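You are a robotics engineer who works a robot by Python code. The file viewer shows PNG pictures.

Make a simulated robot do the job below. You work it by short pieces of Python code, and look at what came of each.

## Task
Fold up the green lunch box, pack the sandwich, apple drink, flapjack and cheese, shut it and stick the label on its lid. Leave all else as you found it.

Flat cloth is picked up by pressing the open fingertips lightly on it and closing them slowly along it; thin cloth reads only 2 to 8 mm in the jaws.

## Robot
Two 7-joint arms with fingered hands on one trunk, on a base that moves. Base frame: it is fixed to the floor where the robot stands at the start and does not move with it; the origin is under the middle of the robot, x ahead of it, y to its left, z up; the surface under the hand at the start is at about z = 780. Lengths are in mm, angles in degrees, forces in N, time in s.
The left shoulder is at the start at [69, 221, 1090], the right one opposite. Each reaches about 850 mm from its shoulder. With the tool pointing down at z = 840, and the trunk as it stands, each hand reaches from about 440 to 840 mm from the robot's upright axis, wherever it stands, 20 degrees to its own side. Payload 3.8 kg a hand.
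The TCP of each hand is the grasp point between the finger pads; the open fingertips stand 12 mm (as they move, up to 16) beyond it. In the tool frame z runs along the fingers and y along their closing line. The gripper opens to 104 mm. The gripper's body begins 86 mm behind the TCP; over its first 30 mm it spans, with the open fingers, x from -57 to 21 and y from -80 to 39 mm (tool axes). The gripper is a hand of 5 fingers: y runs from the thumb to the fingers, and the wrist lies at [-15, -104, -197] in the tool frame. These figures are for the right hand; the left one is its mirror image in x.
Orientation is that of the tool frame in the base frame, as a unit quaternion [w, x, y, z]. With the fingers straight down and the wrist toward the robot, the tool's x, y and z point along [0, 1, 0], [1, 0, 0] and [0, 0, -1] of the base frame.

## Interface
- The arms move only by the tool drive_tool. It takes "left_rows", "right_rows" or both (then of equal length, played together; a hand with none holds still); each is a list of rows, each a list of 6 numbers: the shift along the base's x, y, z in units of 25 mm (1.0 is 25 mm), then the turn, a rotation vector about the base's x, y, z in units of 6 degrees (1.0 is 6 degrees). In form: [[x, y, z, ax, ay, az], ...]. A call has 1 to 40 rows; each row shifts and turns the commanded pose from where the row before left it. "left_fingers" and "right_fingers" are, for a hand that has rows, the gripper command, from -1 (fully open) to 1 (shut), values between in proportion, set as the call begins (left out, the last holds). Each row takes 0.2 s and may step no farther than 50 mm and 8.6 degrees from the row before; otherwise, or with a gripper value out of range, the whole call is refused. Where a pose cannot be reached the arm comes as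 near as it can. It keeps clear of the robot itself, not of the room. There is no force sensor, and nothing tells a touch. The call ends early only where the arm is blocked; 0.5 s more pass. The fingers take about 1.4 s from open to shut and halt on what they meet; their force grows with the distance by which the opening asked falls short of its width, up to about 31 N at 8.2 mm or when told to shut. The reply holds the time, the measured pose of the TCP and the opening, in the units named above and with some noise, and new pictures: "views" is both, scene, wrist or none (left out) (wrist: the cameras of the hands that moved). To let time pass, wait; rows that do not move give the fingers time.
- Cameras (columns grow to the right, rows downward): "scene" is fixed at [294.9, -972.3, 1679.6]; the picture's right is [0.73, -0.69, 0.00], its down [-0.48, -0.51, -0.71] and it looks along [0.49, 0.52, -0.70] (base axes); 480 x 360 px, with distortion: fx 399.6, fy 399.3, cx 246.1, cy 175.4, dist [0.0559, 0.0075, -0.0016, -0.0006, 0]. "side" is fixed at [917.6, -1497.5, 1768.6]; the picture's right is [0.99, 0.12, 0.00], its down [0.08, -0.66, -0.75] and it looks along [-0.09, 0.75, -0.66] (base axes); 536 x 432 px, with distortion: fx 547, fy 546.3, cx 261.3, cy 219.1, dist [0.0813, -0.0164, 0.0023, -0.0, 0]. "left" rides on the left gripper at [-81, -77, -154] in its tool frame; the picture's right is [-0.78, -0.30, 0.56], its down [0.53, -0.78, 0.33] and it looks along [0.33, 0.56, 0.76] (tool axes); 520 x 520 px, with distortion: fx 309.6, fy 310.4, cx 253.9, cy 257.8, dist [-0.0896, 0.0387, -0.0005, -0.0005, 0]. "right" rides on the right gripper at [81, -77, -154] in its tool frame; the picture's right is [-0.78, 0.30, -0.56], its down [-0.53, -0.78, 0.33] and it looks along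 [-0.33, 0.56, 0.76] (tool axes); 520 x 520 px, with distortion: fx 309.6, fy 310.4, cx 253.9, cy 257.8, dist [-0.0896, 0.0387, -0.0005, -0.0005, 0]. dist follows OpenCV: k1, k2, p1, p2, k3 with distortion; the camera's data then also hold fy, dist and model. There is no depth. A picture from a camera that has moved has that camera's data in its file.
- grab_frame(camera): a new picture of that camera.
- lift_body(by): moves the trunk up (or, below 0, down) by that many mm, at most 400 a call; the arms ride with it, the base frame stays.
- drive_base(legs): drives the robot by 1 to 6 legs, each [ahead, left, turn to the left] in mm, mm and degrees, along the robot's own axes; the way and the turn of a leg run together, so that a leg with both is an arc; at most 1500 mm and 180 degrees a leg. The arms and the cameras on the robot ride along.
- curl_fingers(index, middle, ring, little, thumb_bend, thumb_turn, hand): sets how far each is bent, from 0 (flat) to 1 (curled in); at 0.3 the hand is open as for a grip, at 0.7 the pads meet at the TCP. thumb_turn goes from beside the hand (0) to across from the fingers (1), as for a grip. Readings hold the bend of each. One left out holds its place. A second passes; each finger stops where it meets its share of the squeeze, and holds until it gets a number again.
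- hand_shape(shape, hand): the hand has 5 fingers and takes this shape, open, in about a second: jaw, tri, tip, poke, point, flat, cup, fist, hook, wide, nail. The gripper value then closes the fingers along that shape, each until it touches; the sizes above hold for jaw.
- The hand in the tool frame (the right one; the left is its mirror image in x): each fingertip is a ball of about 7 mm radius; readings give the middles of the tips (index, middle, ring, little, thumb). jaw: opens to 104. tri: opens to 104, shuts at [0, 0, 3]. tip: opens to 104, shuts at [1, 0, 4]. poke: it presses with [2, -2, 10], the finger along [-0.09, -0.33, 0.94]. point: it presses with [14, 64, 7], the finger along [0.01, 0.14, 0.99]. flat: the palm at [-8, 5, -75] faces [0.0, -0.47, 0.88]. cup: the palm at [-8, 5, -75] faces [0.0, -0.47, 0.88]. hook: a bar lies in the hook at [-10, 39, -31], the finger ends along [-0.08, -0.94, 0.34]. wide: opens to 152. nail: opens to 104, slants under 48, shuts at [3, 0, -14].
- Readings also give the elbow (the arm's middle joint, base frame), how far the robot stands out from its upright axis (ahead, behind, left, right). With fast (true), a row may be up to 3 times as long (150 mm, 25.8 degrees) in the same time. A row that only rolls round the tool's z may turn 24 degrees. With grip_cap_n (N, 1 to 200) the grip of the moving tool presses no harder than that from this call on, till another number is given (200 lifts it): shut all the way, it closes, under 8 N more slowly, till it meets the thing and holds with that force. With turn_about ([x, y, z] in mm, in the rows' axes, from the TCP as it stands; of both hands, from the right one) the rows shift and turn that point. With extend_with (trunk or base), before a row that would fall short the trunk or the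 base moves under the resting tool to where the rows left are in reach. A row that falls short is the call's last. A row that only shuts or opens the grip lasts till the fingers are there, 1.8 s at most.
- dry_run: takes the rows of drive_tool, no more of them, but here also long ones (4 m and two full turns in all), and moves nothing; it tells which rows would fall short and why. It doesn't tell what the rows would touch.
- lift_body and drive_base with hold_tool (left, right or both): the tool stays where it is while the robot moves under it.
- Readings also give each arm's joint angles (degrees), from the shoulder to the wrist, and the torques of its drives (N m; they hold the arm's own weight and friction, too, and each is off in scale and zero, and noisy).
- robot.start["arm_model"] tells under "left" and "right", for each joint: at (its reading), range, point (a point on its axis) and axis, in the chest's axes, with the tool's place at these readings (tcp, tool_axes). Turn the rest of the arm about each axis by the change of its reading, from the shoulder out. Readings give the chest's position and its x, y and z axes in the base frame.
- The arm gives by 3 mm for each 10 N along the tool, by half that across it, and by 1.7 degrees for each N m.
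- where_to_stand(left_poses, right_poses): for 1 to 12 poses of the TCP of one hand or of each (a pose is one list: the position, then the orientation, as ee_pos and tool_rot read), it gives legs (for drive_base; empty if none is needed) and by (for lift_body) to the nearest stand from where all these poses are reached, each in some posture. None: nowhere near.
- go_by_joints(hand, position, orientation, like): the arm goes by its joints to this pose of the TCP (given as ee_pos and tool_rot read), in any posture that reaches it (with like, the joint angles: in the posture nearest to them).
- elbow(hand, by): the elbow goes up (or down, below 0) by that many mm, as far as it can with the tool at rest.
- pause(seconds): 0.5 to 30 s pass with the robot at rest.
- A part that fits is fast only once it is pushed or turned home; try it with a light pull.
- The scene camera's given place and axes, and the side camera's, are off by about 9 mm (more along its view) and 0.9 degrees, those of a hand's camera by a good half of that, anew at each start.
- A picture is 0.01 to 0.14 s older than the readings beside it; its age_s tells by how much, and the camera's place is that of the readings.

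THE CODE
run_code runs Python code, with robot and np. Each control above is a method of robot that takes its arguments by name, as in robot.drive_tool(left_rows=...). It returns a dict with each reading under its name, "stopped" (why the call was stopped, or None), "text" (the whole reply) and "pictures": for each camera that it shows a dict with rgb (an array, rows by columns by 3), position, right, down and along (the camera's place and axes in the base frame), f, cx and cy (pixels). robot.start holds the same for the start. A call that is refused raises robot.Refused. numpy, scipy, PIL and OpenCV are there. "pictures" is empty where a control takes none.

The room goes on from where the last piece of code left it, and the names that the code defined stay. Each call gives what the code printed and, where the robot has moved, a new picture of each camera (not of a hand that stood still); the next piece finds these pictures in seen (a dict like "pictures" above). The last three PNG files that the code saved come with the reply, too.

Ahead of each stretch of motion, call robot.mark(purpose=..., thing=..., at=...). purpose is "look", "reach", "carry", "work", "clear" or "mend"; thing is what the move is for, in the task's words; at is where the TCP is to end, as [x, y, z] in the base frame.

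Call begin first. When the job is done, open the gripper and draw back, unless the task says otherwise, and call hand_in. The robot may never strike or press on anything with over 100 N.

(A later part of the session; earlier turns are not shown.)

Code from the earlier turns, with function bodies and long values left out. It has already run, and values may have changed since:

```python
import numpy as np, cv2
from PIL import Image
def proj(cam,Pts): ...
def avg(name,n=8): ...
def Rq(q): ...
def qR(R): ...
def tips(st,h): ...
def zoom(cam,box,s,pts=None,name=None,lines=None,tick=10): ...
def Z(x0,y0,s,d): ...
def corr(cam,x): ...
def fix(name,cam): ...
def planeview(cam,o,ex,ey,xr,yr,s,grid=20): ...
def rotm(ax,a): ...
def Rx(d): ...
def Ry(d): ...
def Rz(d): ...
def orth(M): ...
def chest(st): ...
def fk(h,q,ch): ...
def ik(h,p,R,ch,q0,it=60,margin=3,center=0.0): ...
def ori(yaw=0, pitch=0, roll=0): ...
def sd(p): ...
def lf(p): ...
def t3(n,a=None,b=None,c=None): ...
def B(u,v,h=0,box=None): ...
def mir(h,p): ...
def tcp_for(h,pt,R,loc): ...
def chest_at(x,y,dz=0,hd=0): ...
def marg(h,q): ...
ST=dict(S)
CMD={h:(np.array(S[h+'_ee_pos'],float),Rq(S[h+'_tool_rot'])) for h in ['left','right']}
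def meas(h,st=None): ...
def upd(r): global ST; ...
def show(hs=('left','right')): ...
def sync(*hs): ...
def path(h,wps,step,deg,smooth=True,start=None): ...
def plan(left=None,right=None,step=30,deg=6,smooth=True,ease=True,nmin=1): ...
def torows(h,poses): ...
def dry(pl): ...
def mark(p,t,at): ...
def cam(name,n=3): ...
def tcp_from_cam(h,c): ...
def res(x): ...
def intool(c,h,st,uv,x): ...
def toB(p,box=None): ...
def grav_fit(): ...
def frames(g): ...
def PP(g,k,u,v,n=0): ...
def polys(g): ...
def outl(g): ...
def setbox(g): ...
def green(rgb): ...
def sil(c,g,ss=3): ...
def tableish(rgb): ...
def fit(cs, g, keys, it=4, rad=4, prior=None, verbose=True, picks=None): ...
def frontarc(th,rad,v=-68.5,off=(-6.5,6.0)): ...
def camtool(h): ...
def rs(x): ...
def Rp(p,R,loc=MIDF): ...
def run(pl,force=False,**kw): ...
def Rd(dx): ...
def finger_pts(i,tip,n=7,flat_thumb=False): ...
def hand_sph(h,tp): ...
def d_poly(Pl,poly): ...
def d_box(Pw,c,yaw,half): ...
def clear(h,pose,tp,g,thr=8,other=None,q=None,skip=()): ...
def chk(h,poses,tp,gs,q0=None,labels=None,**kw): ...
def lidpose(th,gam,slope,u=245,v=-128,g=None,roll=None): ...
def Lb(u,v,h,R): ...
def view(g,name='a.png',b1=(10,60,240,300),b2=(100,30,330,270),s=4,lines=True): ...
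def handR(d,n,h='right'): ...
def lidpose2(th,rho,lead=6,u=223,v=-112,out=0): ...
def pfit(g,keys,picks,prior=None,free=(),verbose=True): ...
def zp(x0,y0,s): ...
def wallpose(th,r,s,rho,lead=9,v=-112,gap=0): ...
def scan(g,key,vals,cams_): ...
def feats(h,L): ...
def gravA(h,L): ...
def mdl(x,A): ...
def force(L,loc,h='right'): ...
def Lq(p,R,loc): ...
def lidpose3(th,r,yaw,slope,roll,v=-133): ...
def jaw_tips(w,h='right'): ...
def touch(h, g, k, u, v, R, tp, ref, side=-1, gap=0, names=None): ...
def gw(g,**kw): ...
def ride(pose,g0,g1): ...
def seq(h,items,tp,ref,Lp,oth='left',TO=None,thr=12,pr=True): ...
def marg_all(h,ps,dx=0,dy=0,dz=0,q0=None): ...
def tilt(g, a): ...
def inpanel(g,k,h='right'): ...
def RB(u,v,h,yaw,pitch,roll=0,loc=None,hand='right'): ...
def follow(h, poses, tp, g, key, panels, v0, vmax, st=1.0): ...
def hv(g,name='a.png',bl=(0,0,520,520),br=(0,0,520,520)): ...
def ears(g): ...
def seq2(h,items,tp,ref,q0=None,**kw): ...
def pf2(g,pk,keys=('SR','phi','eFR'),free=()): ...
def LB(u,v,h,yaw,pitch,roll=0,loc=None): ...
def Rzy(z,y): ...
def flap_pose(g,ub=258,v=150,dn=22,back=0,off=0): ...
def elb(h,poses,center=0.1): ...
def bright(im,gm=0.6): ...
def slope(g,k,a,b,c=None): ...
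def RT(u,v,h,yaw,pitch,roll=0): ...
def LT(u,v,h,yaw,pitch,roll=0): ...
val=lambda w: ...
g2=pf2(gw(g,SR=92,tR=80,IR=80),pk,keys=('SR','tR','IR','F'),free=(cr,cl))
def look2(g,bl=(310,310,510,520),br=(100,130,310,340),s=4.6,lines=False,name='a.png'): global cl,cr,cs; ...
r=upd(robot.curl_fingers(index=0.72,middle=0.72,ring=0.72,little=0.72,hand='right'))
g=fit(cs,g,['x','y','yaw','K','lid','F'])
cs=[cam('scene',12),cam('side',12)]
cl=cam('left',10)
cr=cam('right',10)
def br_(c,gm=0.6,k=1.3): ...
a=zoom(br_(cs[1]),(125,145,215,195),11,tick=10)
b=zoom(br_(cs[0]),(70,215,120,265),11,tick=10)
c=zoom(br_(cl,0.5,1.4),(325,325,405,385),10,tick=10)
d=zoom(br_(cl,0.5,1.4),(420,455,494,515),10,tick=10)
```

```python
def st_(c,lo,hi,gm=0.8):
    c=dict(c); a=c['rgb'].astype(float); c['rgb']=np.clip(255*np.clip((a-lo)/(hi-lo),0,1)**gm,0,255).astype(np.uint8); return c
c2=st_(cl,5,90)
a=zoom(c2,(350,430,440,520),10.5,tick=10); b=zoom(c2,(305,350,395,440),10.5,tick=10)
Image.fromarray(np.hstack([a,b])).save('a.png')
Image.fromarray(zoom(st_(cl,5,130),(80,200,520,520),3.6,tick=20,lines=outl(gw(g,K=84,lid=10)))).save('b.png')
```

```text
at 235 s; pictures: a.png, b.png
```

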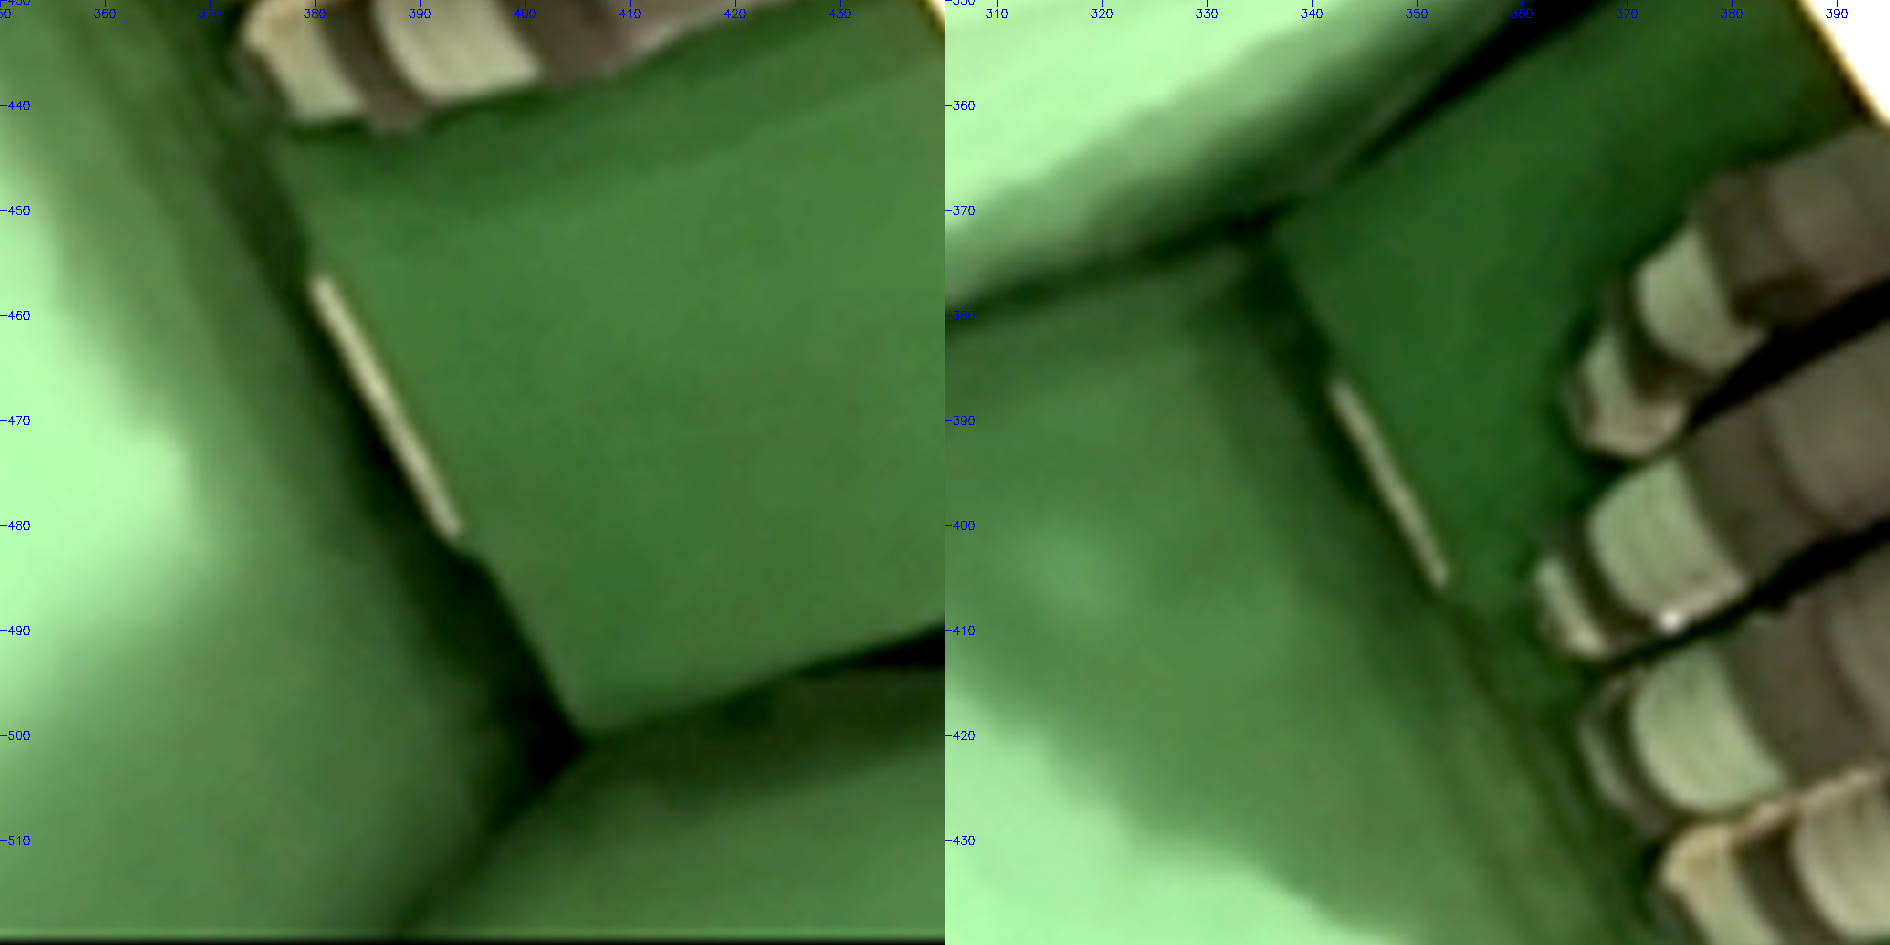

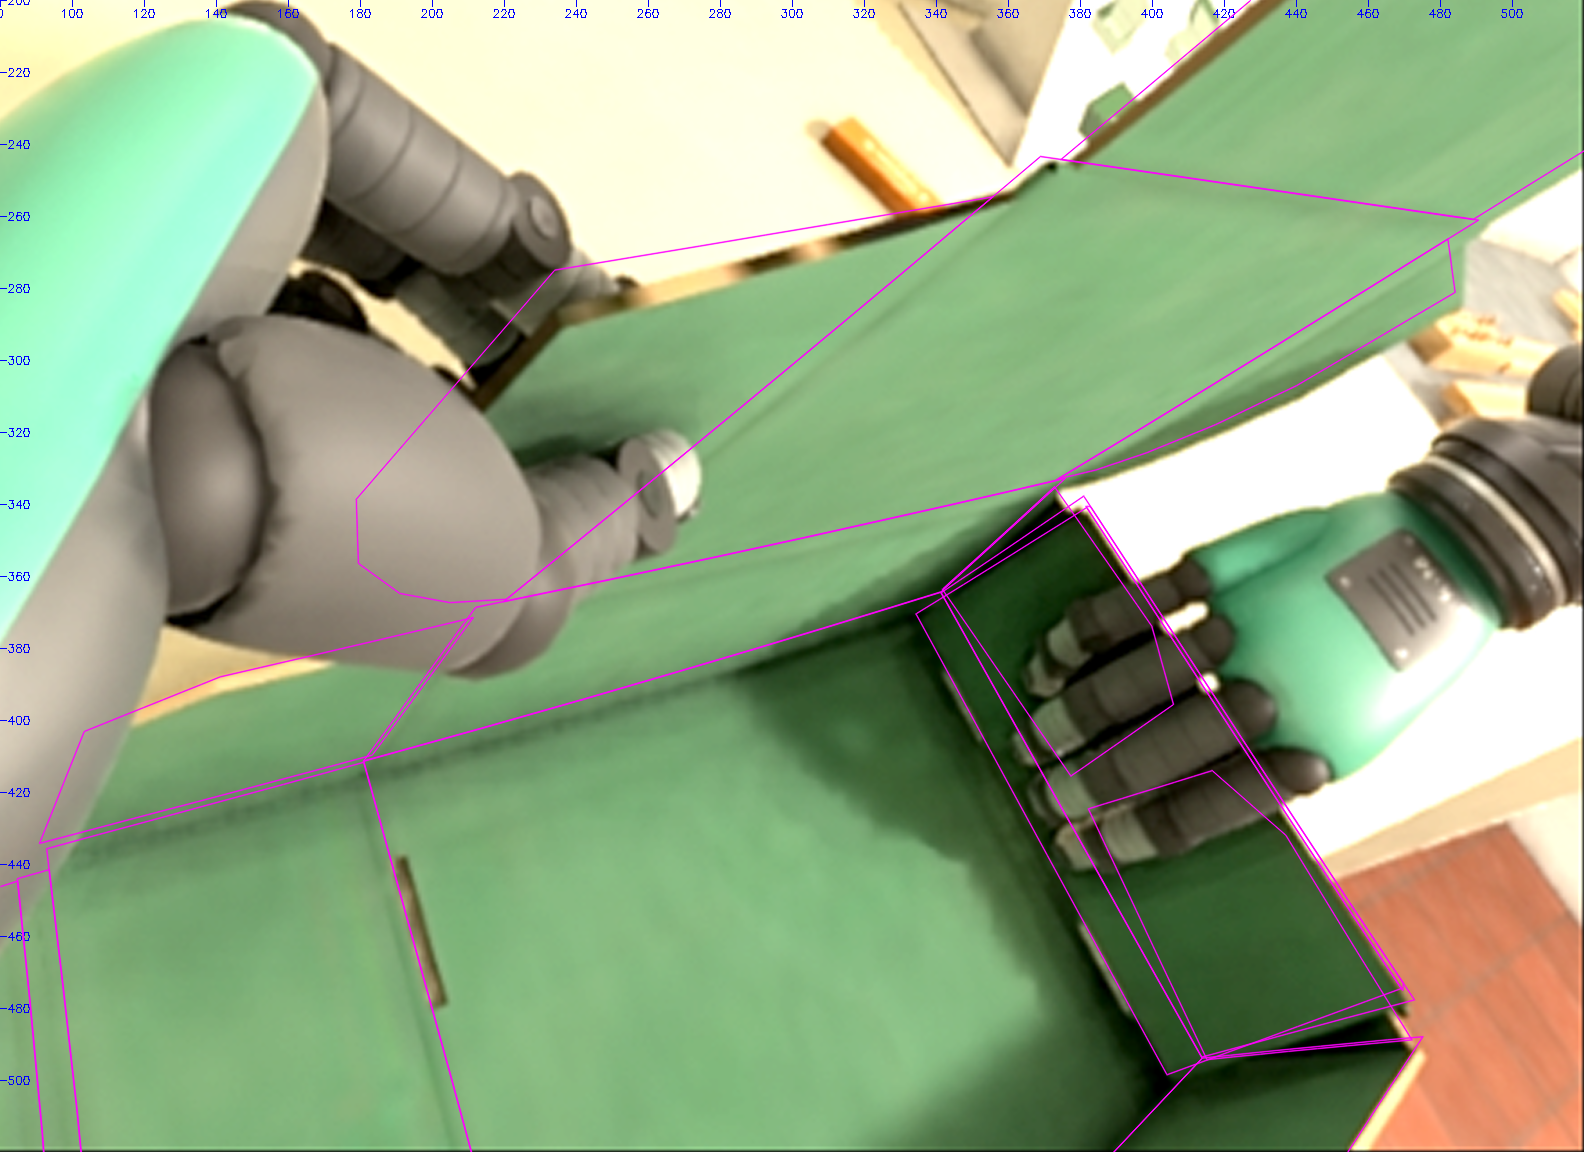

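```python
p,R=CMD['right']; tgt=(p+[0,0,-8],R)
mark('work','green lunch box: right inner wall',tgt[0])
run(plan(right=[tgt],step=4,ease=False))
show(['right']); print(ST['right_fingertips']); print('F',force(ST,[0,0,3])[0].round(1))
look2(g2)
g=fit(cs,g,['x','y','yaw','K','lid','F']); setbox(g)
print('tips',np.array([toB(t) for t in tips(ST,'right')]).round(0))
```

```text
right tcp [ 484.3 -263.8  812.7] err [1.3 0.8 7.4] rot err [ 0.5 -0.2  1.7] w 25.9 fingers bend [0.5, 0.52, 0.54, 0.61, 0.64, 1.0] 
   q [58.2, 39.1, -42.6, 91.5, 90.1, -86.8, -61.2] tq [9.09, 2.78, 4.27, 0.56, -1.05, 1.19, 0.45] elb [235.4, -524.0, 941.5]
[[5.4, 29.7, 6.6], [-10.8, 29.7, 5.1], [-27.9, 27.3, 1.7], [-45.2, 19.6, -12.0], [0.4, -8.5, 1.9]]
F [  1.    2.4 -11.2]
430 edge pts, med 0.26 {'x': 478.5, 'y': -135.8, 'yaw': 5.1, 'K': 77.2, 'lid': 20.1, 'F': 84.3}
tips [[ -13.  -99.   27.]
 [   3.  -98.   29.]
 [  21.  -99.   32.]
 [  38. -106.   46.]
 [  -6. -137.   31.]]
at 236 s; pictures: scene, side, a.png
```

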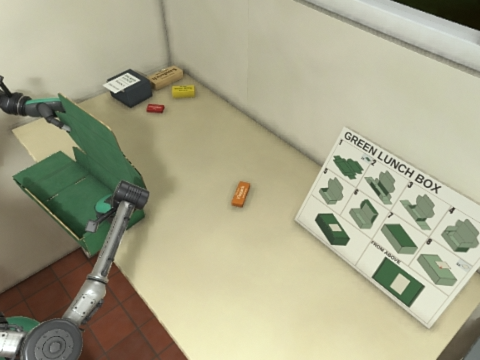

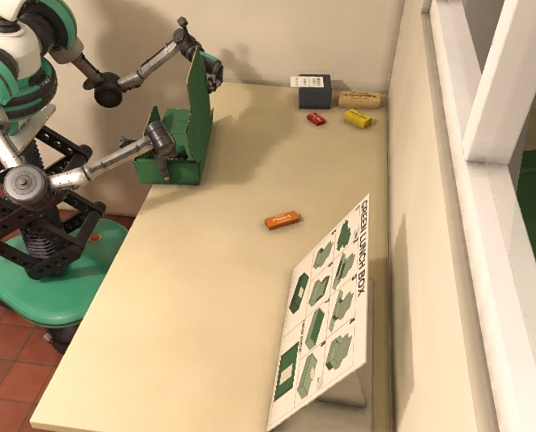

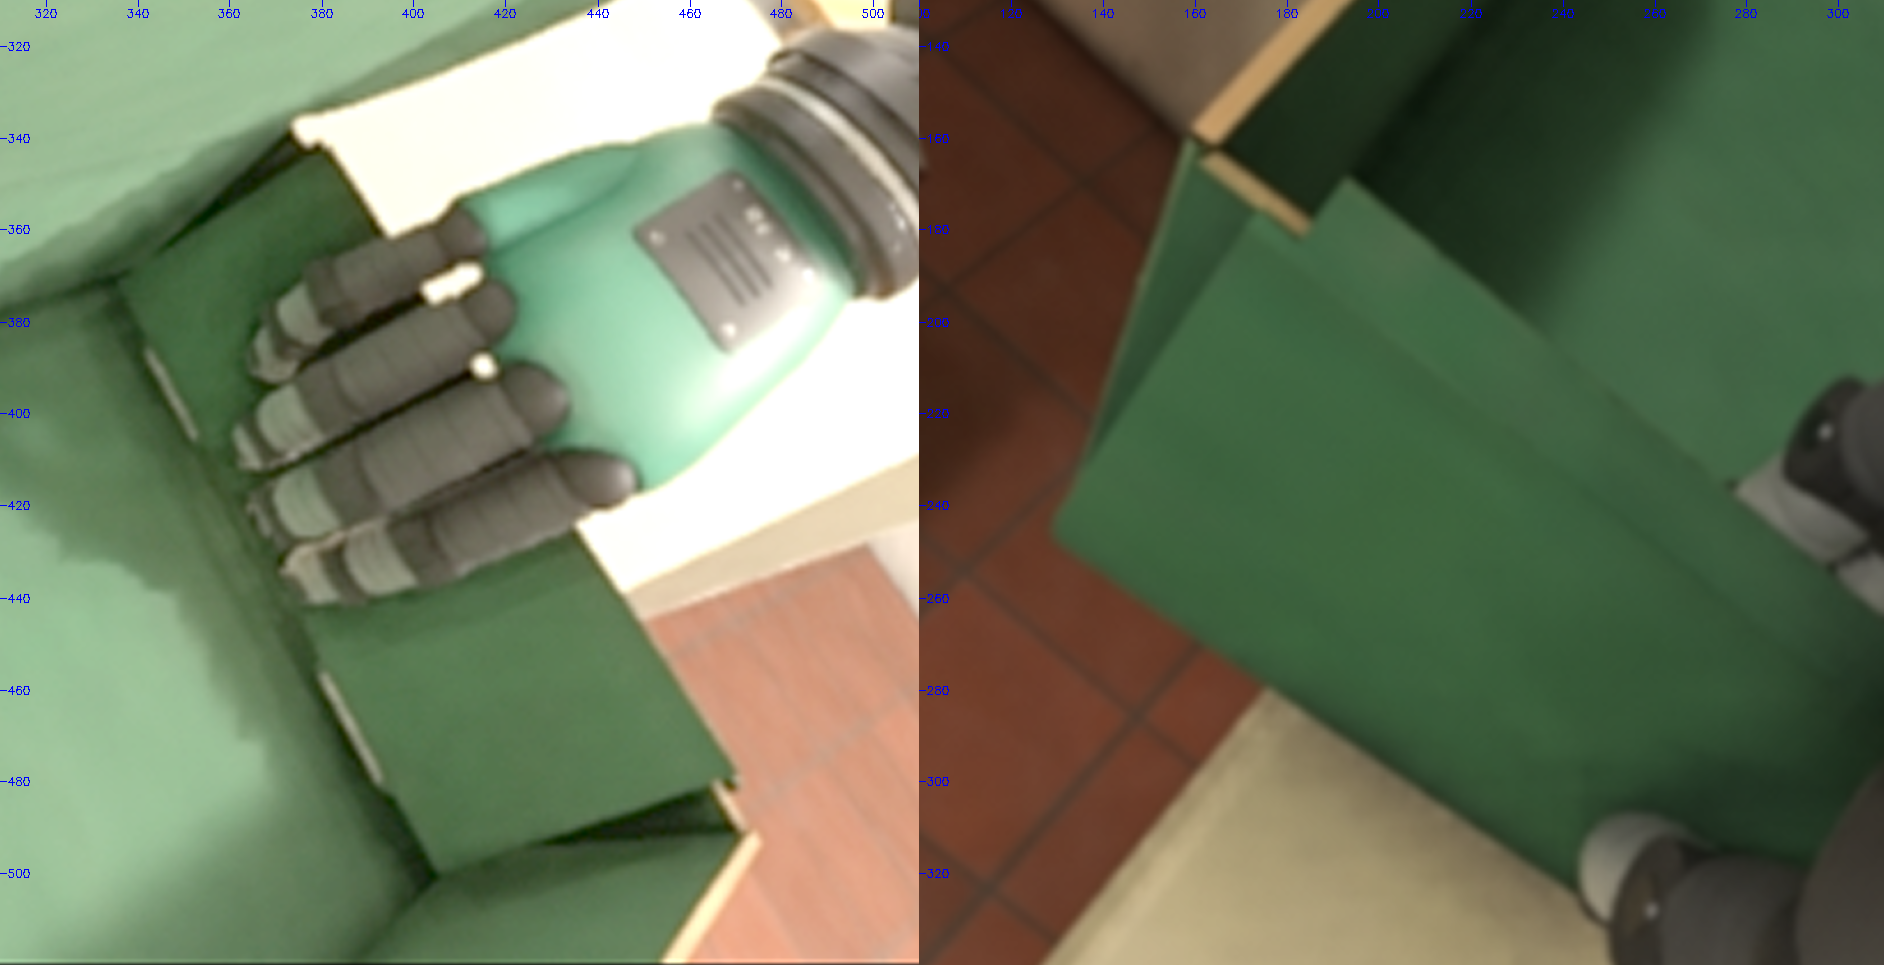

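```python
cl=cam('left',14); cr=cam('right',10); cs=[cam('scene',10),cam('side',10)]
c2=st_(cl,5,110,0.7)
Image.fromarray(zoom(c2,(320,325,490,520),7,tick=10)).save('a.png')
# where do candidate lines fall?
for nm,P_ in [('base corner F',B(-86.6,-127.8,2.7)),('base corner K',B(86.6,-127.8,2.7)),('slot F',B(-45.5,-124,2.7)),('slot K',B(45.5,-124,2.7)),
              ('tabF floor -100',B(-45.5,-100,2.7)),('tabF floor -110',B(-45.5,-110,2.7)),('tabF -100 h9',B(-45.5,-100,9)),('top F',B(-83,-131,81.5)),('top K',B(83,-131,81.5))]:
    print(nm,proj(cl,P_).round(1))
print(proj(cl,tips(ST,'right')).round(1))
```

```text
base corner F [412.1 494.6]
base corner K [340.4 365.8]
slot F [390.8 460.1]
slot K [353.5 392.8]
tabF floor -100 [381.4 467.5]
tabF floor -110 [385.4 464.4]
tabF -100 h9 [385.2 466.2]
top F [468.9 475.1]
top K [381.6 341.3]
[[380.3 434.7]
 [373.6 421.5]
 [368.6 406.8]
 [371.5 388.1]
 [394.1 418.6]]
at 236 s; pictures: a.png
```

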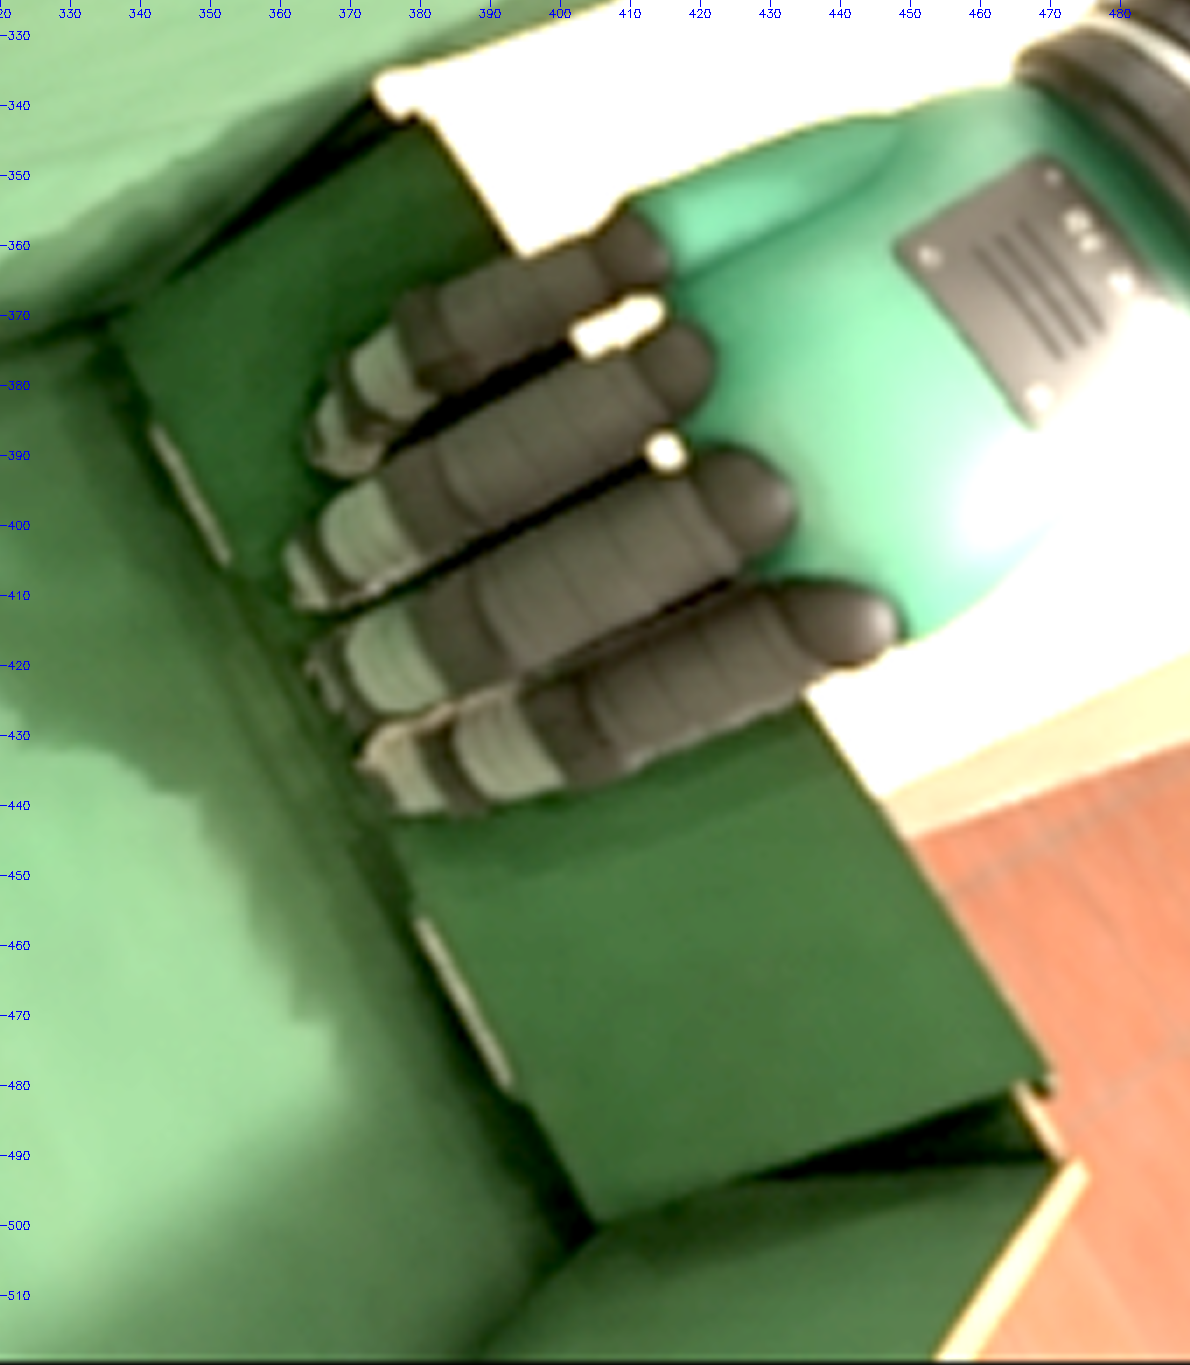

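```python
Image.fromarray(zoom(st_(cr,10,200,0.7),(140,135,230,215),14,tick=5)).save('a.png')
crc=corr(cr,np.array([-0.3,6.1,0.3,0,0,0]))
for e in (80,85,90,95,100):
    gg=gw(g,eFR=e,F=84.3); a=proj(crc,PP(gg,'eFR',-161.5,-129)); b=proj(crc,PP(gg,'eFR',-160.7,-142)); d=b-a
    print(e,a.round(1),b.round(1),np.degrees(np.arctan2(d[1],d[0])).round(1))
a=proj(crc,B(-83,-128,82)); b=proj(crc,B(-30,-128,82)); d=b-a; print('top',a.round(1),np.degrees(np.arctan2(d[1],d[0])).round(1))
a=proj(crc,B(-87,-132,1)); b=proj(crc,B(-30,-132,1)); d=b-a; print('bottom',a.round(1),np.degrees(np.arctan2(d[1],d[0])).round(1))
```

```text
80 [161.9 163.8] [185.1 186.5] 44.4
85 [161.9 163.8] [186.6 185.1] 40.7
90 [161.9 163.8] [188.  183.5] 37.0
95 [161.9 163.8] [189.2 181.8] 33.4
100 [161.9 163.8] [190.1 179.9] 29.8
top [193.8 172.1] 39.1
bottom [131. 245.] 34.4
at 236 s; pictures: a.png
```

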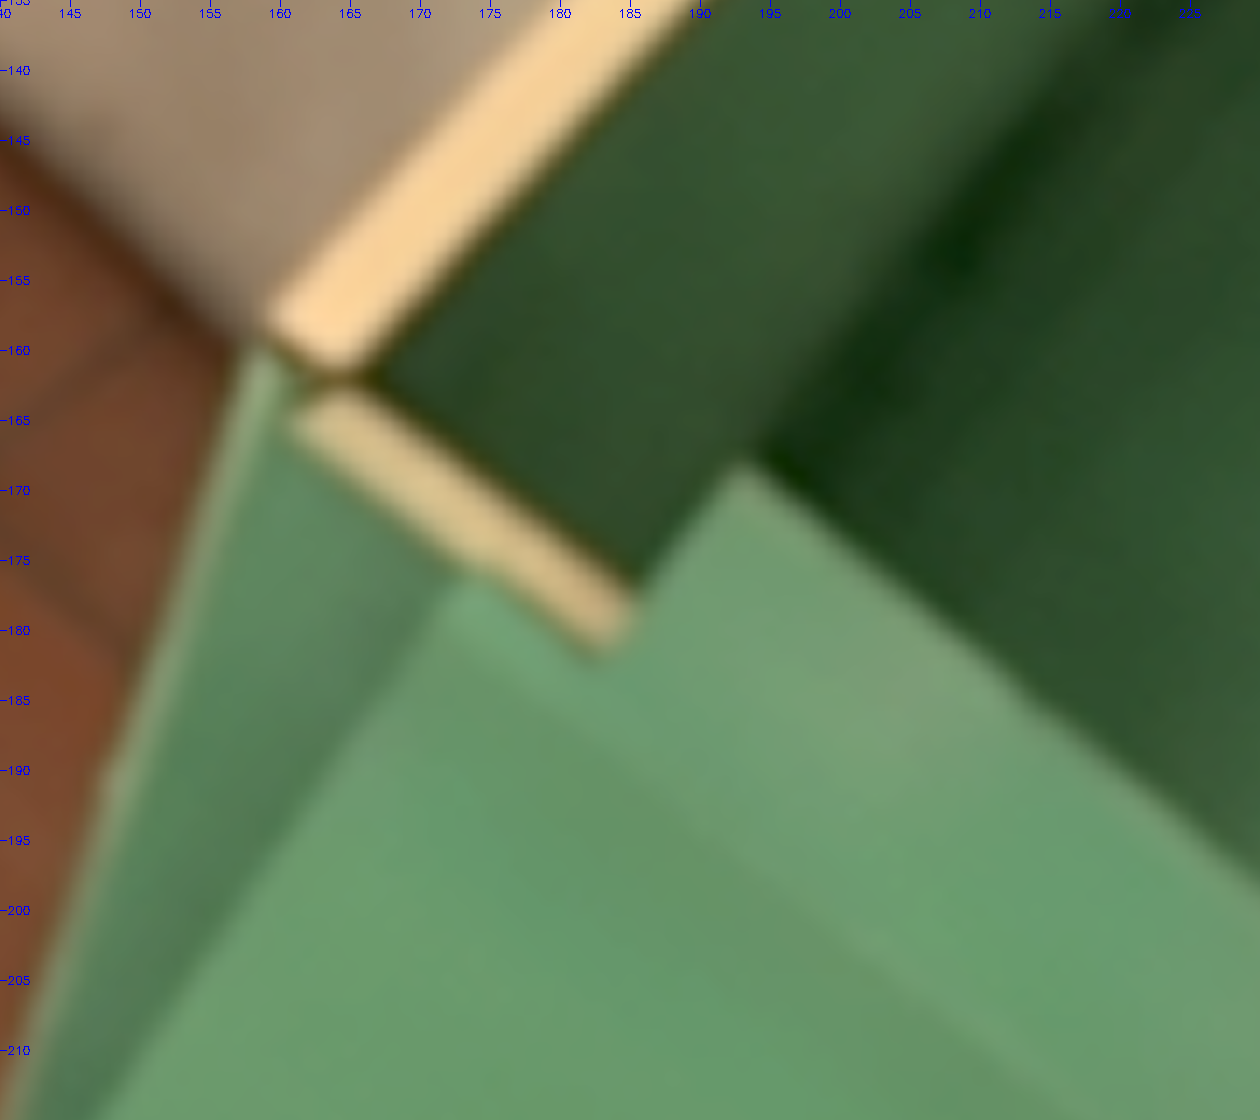

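```python
for K in (78,81,84,87,90):
    gg=gw(g,K=K); print(K,(proj(cl,PP(gg,'K',161.5,-127.8,1.2))+[-2.3,0]).round(1),(proj(cl,PP(gg,'K',166.5,-129,1.2))+[-2.3,0]).round(1),(proj(cl,PP(gg,'K',166.5,0,1.2))+[-2.3,0]).round(1),
       proj(cs[1],PP(gg,'K',166.5,-130.6,-1.2)).round(1),proj(cs[0],PP(gg,'K',161.5,129,0)).round(1),proj(cs[0],PP(gg,'eKL',158,187.5,0)).round(1))
for F in (80,84,88):
    gg=gw(g,F=F); print(F,(proj(cl,PP(gg,'F',-161.5,-127.8,1.2))+[-2.3,0]).round(1))
gg=gw(g,K=86,lid=8)
a=zoom(st_(cl,5,200,0.6),(330,315,410,385),12,tick=5,lines=None); b=zoom(cs[0],(50,120,120,190),12,tick=5,lines=outl(gg))
Image.fromarray(np.hstack([a,b])).save('a.png')
view(gg,'b.png')
```

```text
78 [366.3 332.3] [368.8 329.7] [307.8 342.2] [203.6 163.4] [ 89.6 154. ] [ 78.6 146.4]
81 [368.1 334.4] [370.8 332. ] [309.9 345.2] [202.1 163.1] [ 88.4 154.4] [ 77.5 146.8]
84 [369.9 336.7] [372.7 334.4] [311.9 348.3] [200.7 162.9] [ 87.3 154.9] [ 76.4 147.3]
87 [371.6 339.1] [374.6 337. ] [313.9 351.6] [199.2 162.8] [ 86.1 155.5] [ 75.3 147.8]
90 [373.2 341.6] [376.3 339.6] [315.7 355. ] [197.7 162.7] [ 85.  156.1] [ 74.2 148.3]
80 [471.2 495.3]
84 [468.  489.6]
88 [464.6 484.1]
at 236 s; pictures: a.png, b.png
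```

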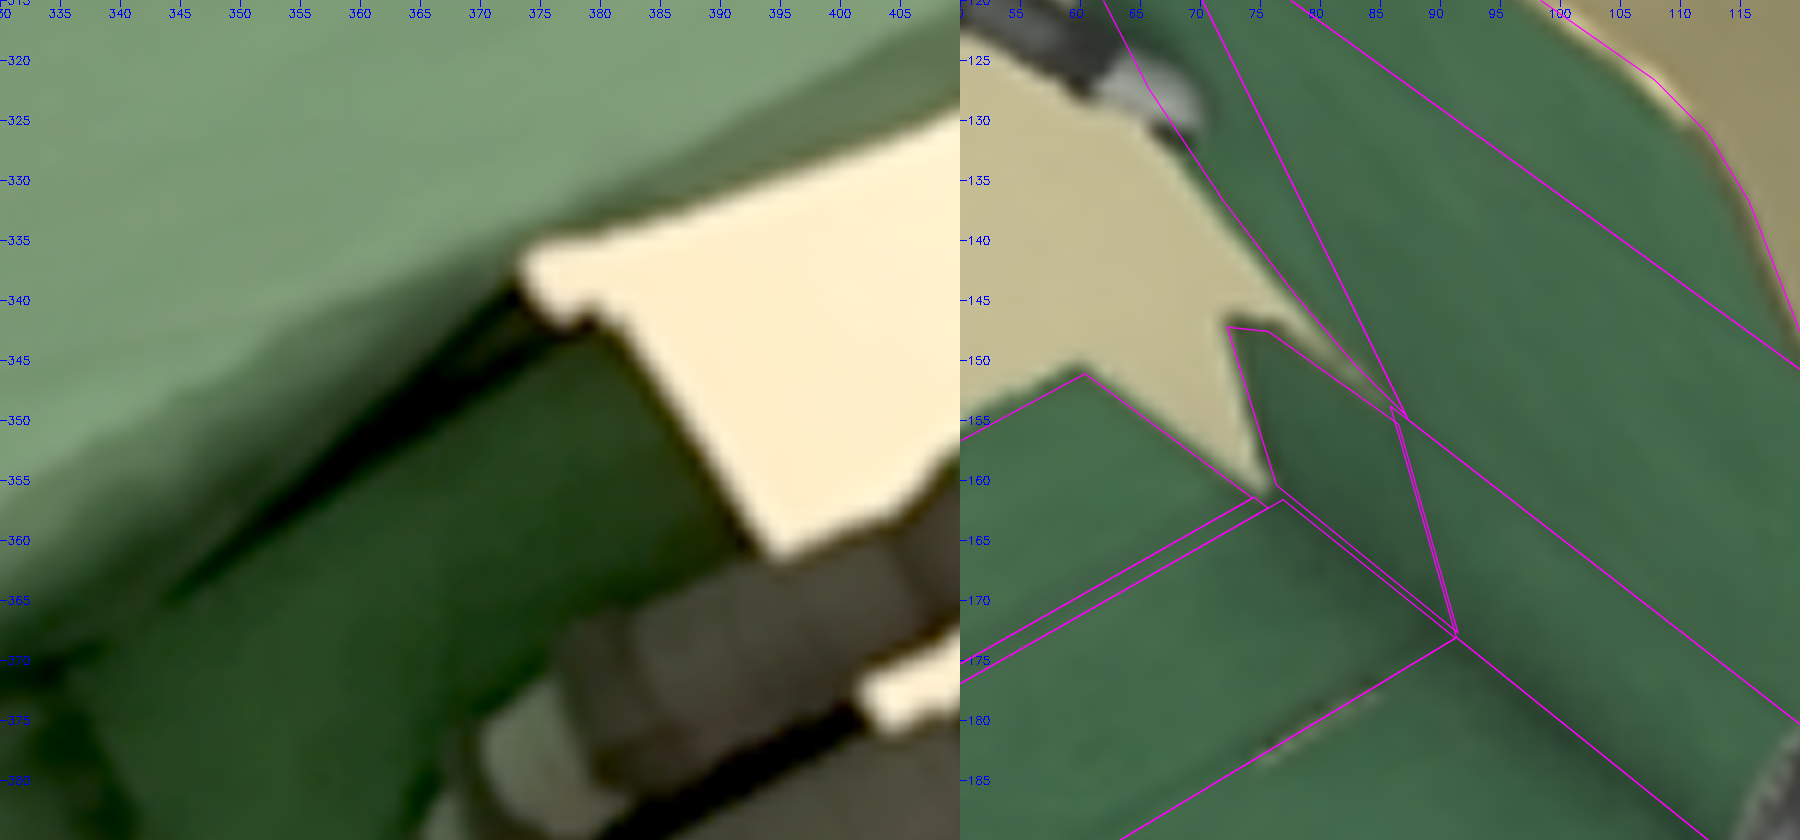

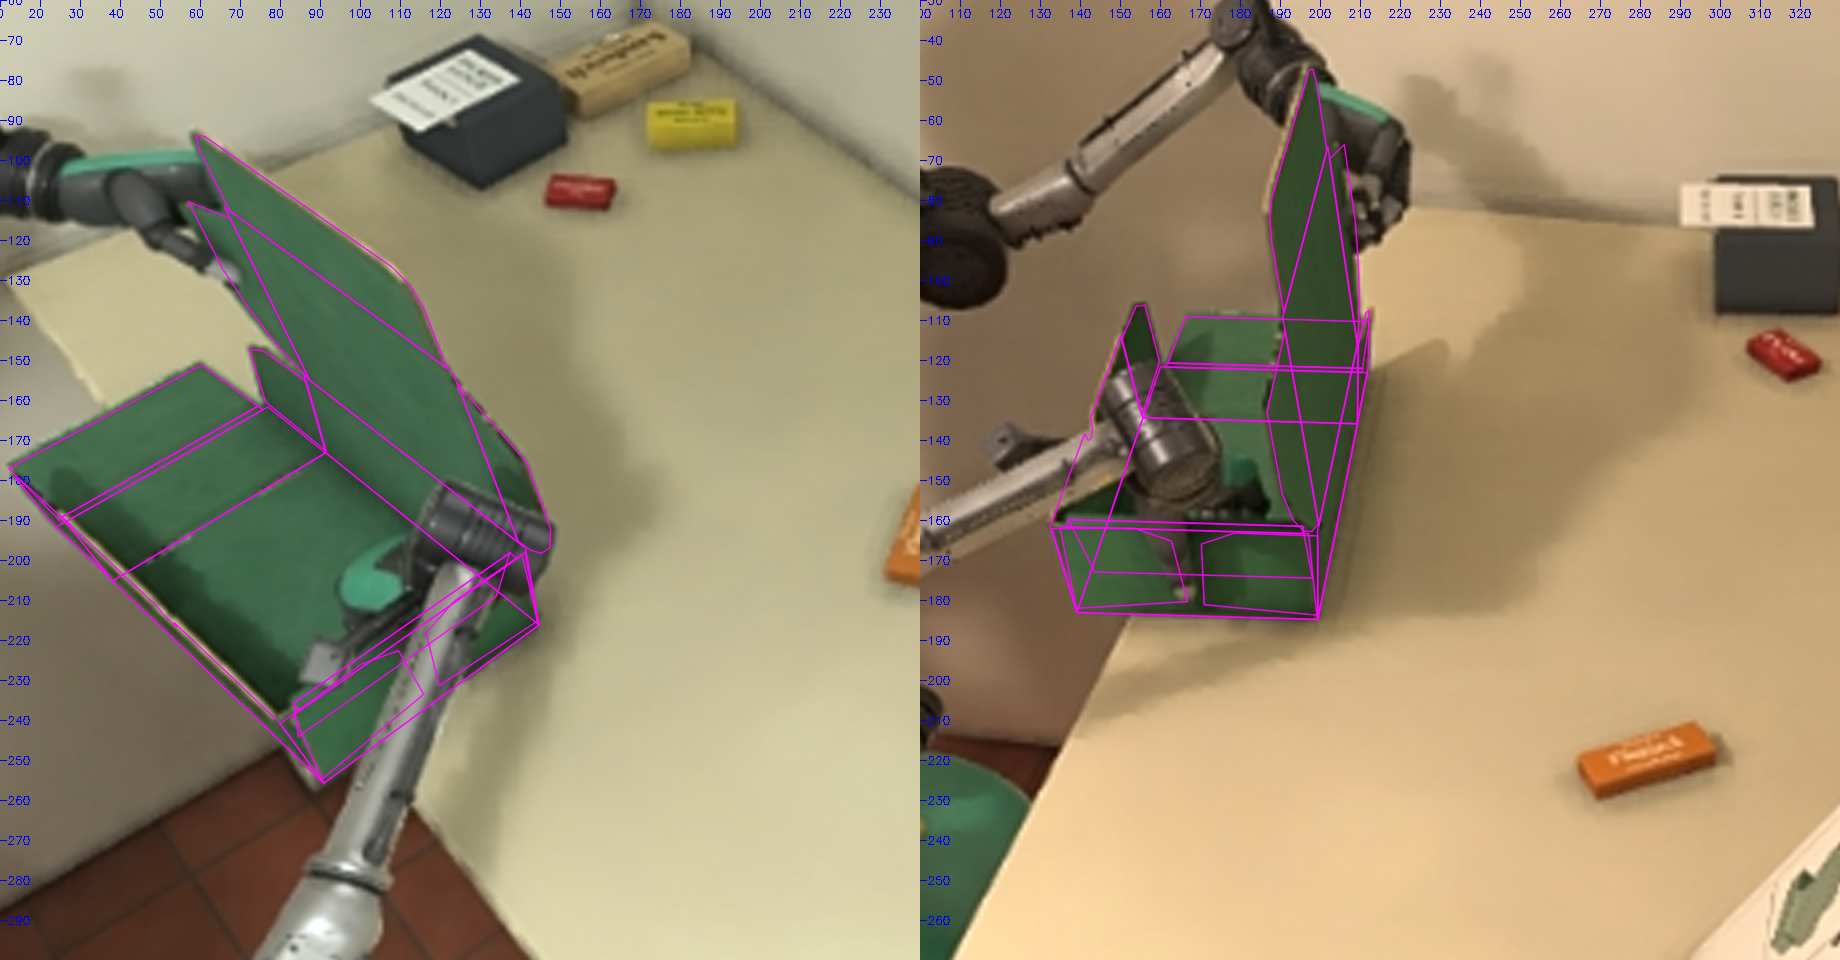

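```python
G=gw(g,K=84,lid=4,F=83.5,SR=89,tR=53,IR=105,eFR=91,eKR=91,dR=5,dL=0); setbox(G)
TS=jaw_tips(0,'left')
p,R=CMD['left']; print(toB(p).round(0), (Rz(-G['yaw'])@R).round(2))
P_,rr,nm=hand_sph('left',TS)
for a,b,c in zip(P_,rr,nm):
    if c[:-1] in('idx','th'): print(c,a.round(0),b.round(1),end='; ')
```

```text
[ 86. 153. 176.] [[ 0.1  1.  -0.1]
 [ 0.4 -0.1 -0.9]
 [-0.9  0.  -0.4]]
idx0 [-12.  22. -68.] 10.0; idx1 [-11.  28. -59.] 9.7; idx2 [-11.  32. -49.] 9.3; idx3 [-10.  34. -39.] 9.0; idx4 [ -9.  33. -28.] 8.6; idx5 [ -8.  30. -18.] 8.3; idx6 [-7. 24. -9.] 8.0; idx7 [-7. 16. -1.] 7.6; idx8 [-6.  7.  4.] 7.3; th0 [ -4. -24. -90.] 16.0; th1 [ -4. -30. -79.] 16.0; th2 [ -3. -34. -66.] 15.0; th3 [ -3. -35. -53.] 13.0; th4 [ -2. -34. -40.] 11.0; th5 [ -1. -31. -28.] 10.0; th6 [ -1. -25. -16.] 9.0; th7 [ -0. -18.  -6.] 8.5; th8 [ 0. -8.  3.] 7.8;
at 236 s; pictures: none, as the robot has not moved
```

```python
def chk_ear(h,poses,tp,g,key,v0=0,thr=10,**kw):
    fo=follow(h,poses,tp,g,key,[key],v0,150); gs=[gw(g,**{key:float(f.split('[')[0])}) for f in fo]
    chk(h,poses,tp,gs,labels=fo,thr=thr,skip=(key,),**kw); return gs
OTH=('right',CMD['right'],jaw_tips(30))
BK=[LT(130,203,50,0,0,-40),LT(100,199,48,0,0,-40),LT(72,186,47,0,0,-40),LT(50,162,46,0,0,-40),LT(36,132,46,0,0,-40),LT(34,104,46,0,0,-38),LT(39,80,46,0,0,-35)]
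chk_ear('left',BK,TS,G,'eKL',other=OTH); print(elb('left',BK))
FR=[LT(-122,205,46,-10,0,-35),LT(-96,202,46,-10,0,-35),LT(-66,190,46,-10,0,-35),LT(-42,166,46,-10,0,-35),LT(-30,134,46,-12,0,-35),LT(-30,104,46,-16,0,-35),LT(-38,80,46,-20,0,-35)]
chk_ear('left',FR,TS,gw(G,eKL=77),'eFL',other=OTH); print(elb('left',FR))
```

```text
0[eKL th6 151,213,-10 d1] ok m44(j6) 
21[eKL th6 146,210,-11 d0] ok m40(j4) 
43[eKL th6 142,210,-11 d1] ok m33(j4) 
68[eKL th8 125,187,-10 d1] ok m27(j4) 
105[eKL idx8 128,178,-9 d0] ok m24(j4) 
139[eKL idx5 149,164,-10 d0] ok m23(j4) K/mid4:10
150[eKL idx4 158,175,-0 d-10] ok m24(j4) K/mid3:5 lid/mid3:8 dL/mid2:9
206/851(m44) 221/846(m40) 230/844(m33) 234/842(m27) 231/840(m24) 227/841(m23) 220/845(m24)
13[eFL mid5 -138,215,-10 d1] SHORT 2 1 m1(j4) 
30[eFL idx5 -149,205,-11 d1] ok m4(j4) 
52[eFL idx5 -145,212,-11 d1] ok m9(j4) 
74[eFL idx6 -136,210,-10 d1] ok m12(j4) 
101[eFL idx8 -125,196,-9 d1] ok m15(j4) eKL/mid4:-9
124[eFL th8 -124,188,-10 d1] ok m17(j4) eKL/lit5:-8
146[eFL th7 -133,185,-10 d1] ok m18(j4) eKL/lit2:0
240/863(m1) 258/865(m4) 274/868(m9) 281/870(m12) 279/870(m15) 274/870(m17) 270/871(m18)
at 236 s; pictures: none, as the robot has not moved
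```

```python
FR=[LT(-128,200,44,-25,-18,-32),LT(-100,198,44,-25,-18,-32),LT(-70,188,44,-25,-16,-32),LT(-44,164,44,-25,-12,-32),LT(-29,134,44,-25,-8,-32),LT(-28,108,44,-25,-6,-32),LT(-35,87,44,-25,-6,-32)]
chk_ear('left',FR,TS,G,'eFL',other=OTH); print(elb('left',FR))
BK=[LT(132,203,50,0,0,-38),LT(100,199,48,0,0,-38),LT(72,186,47,0,0,-38),LT(50,162,46,0,0,-38),LT(37,136,46,0,0,-38),LT(32,114,46,0,2,-38),LT(30,98,46,0,4,-38)]
chk_ear('left',BK,TS,gw(G,eFL=77),'eKL',other=OTH); print(elb('left',BK))
```

```text
27[eFL mid2 -152,205,-11 d0] ok m15(j4) 
44[eFL mid3 -139,210,-11 d1] ok m20(j4) 
62[eFL idx4 -144,204,-10 d0] ok m25(j4) 
83[eFL idx5 -136,210,-11 d1] ok m27(j4) 
103[eFL idx7 -125,204,-10 d1] ok m27(j4) 
122[eFL idx8 -122,202,-9 d1] ok m26(j4) 
138[eFL th8 -123,191,-10 d1] ok m24(j4) 
295/884(m15) 319/914(m20) 322/925(m25) 315/922(m27) 306/916(m27) 299/913(m26) 294/911(m24)
0[eKL th6 151,212,-12 d3] ok m43(j6) 
21[eKL th6 146,210,-10 d0] ok m39(j4) 
43[eKL th6 142,210,-11 d0] ok m32(j4) 
68[eKL th8 125,187,-10 d1] ok m27(j4) 
101[eKL idx8 128,176,-9 d0] ok m24(j4) eFL/th5:10
125[eKL idx6 141,169,-10 d0] ok m21(j4) eFL/th4:6
138[eKL idx5 150,172,-10 d0] ok m20(j4) 
208/853(m43) 223/848(m39) 233/846(m32) 237/845(m27) 236/844(m24) 232/841(m21) 227/839(m20)
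at 236 s; pictures: none, as the robot has not moved
```

```python
mark('work','green lunch box: right side wall (hold)',CMD['right'][0])
r=upd(robot.drive_tool(right_rows=[[0,0,0.08,0,0,0]],right_fingers=1)); CMD['right']=(CMD['right'][0]+[0,0,2],CMD['right'][1])
mark('clear','green lunch box: dust flap',CMD['left'][0])
r=upd(robot.hand_shape(shape='wide',hand='left'))
show(); print(ST['left_fingertips']); print(ST['right_fingertips']); print('F',force(ST,[0,0,3])[0].round(1))
cs=[cam('scene',5),cam('side',5)]; cl=cam('left'); cr=cam('right')
g=fit(cs,G,['x','y','yaw','lid']); view(g,'a.png'); hv(g,'b.png')
```

```text
left tcp [550.2  23.3 953.9] err [-0.7 -1.4 -1. ] rot err [-0.  -0.2 -0.1] w 147.7 wide bend [0.15, 0.19, 0.17, 0.1, 0.0, 1.0] 
   q [31.4, 13.8, 11.9, 105.9, 68.5, -77.1, 30.7] tq [12.54, 3.79, 1.28, 5.82, 0.73, 0.96, -0.07] elb [168.0, 160.1, 833.5]
right tcp [ 485.6 -263.9  810.9] err [2.6 0.7 3.6] rot err [0.3 0.1 0.4] w 21.7 jaw bend [0.54, 0.55, 0.57, 0.63, 0.65, 1.0] 
   q [58.1, 39.3, -42.5, 91.8, 89.8, -86.3, -60.0] tq [11.72, 3.68, 5.72, 2.26, -0.36, 0.41, 0.05] elb [235.9, -523.1, 937.5]
[[-6.6, 81.8, -13.5], [10.4, 78.7, -10.5], [29.8, 77.9, -12.3], [47.6, 70.9, -30.3], [-0.2, -79.4, -11.5]]
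[[5.7, 26.2, 6.5], [-10.9, 25.9, 5.0], [-27.9, 24.8, 1.4], [-44.3, 17.6, -11.8], [1.8, -10.9, 1.6]]
F [ 0.9 -0.7 -6.5]
394 edge pts, med 0.46 {'x': 480.5, 'y': -136.1, 'yaw': 4.6, 'lid': 8.4}
at 237 s; pictures: scene, right, left, side, a.png, b.png
```

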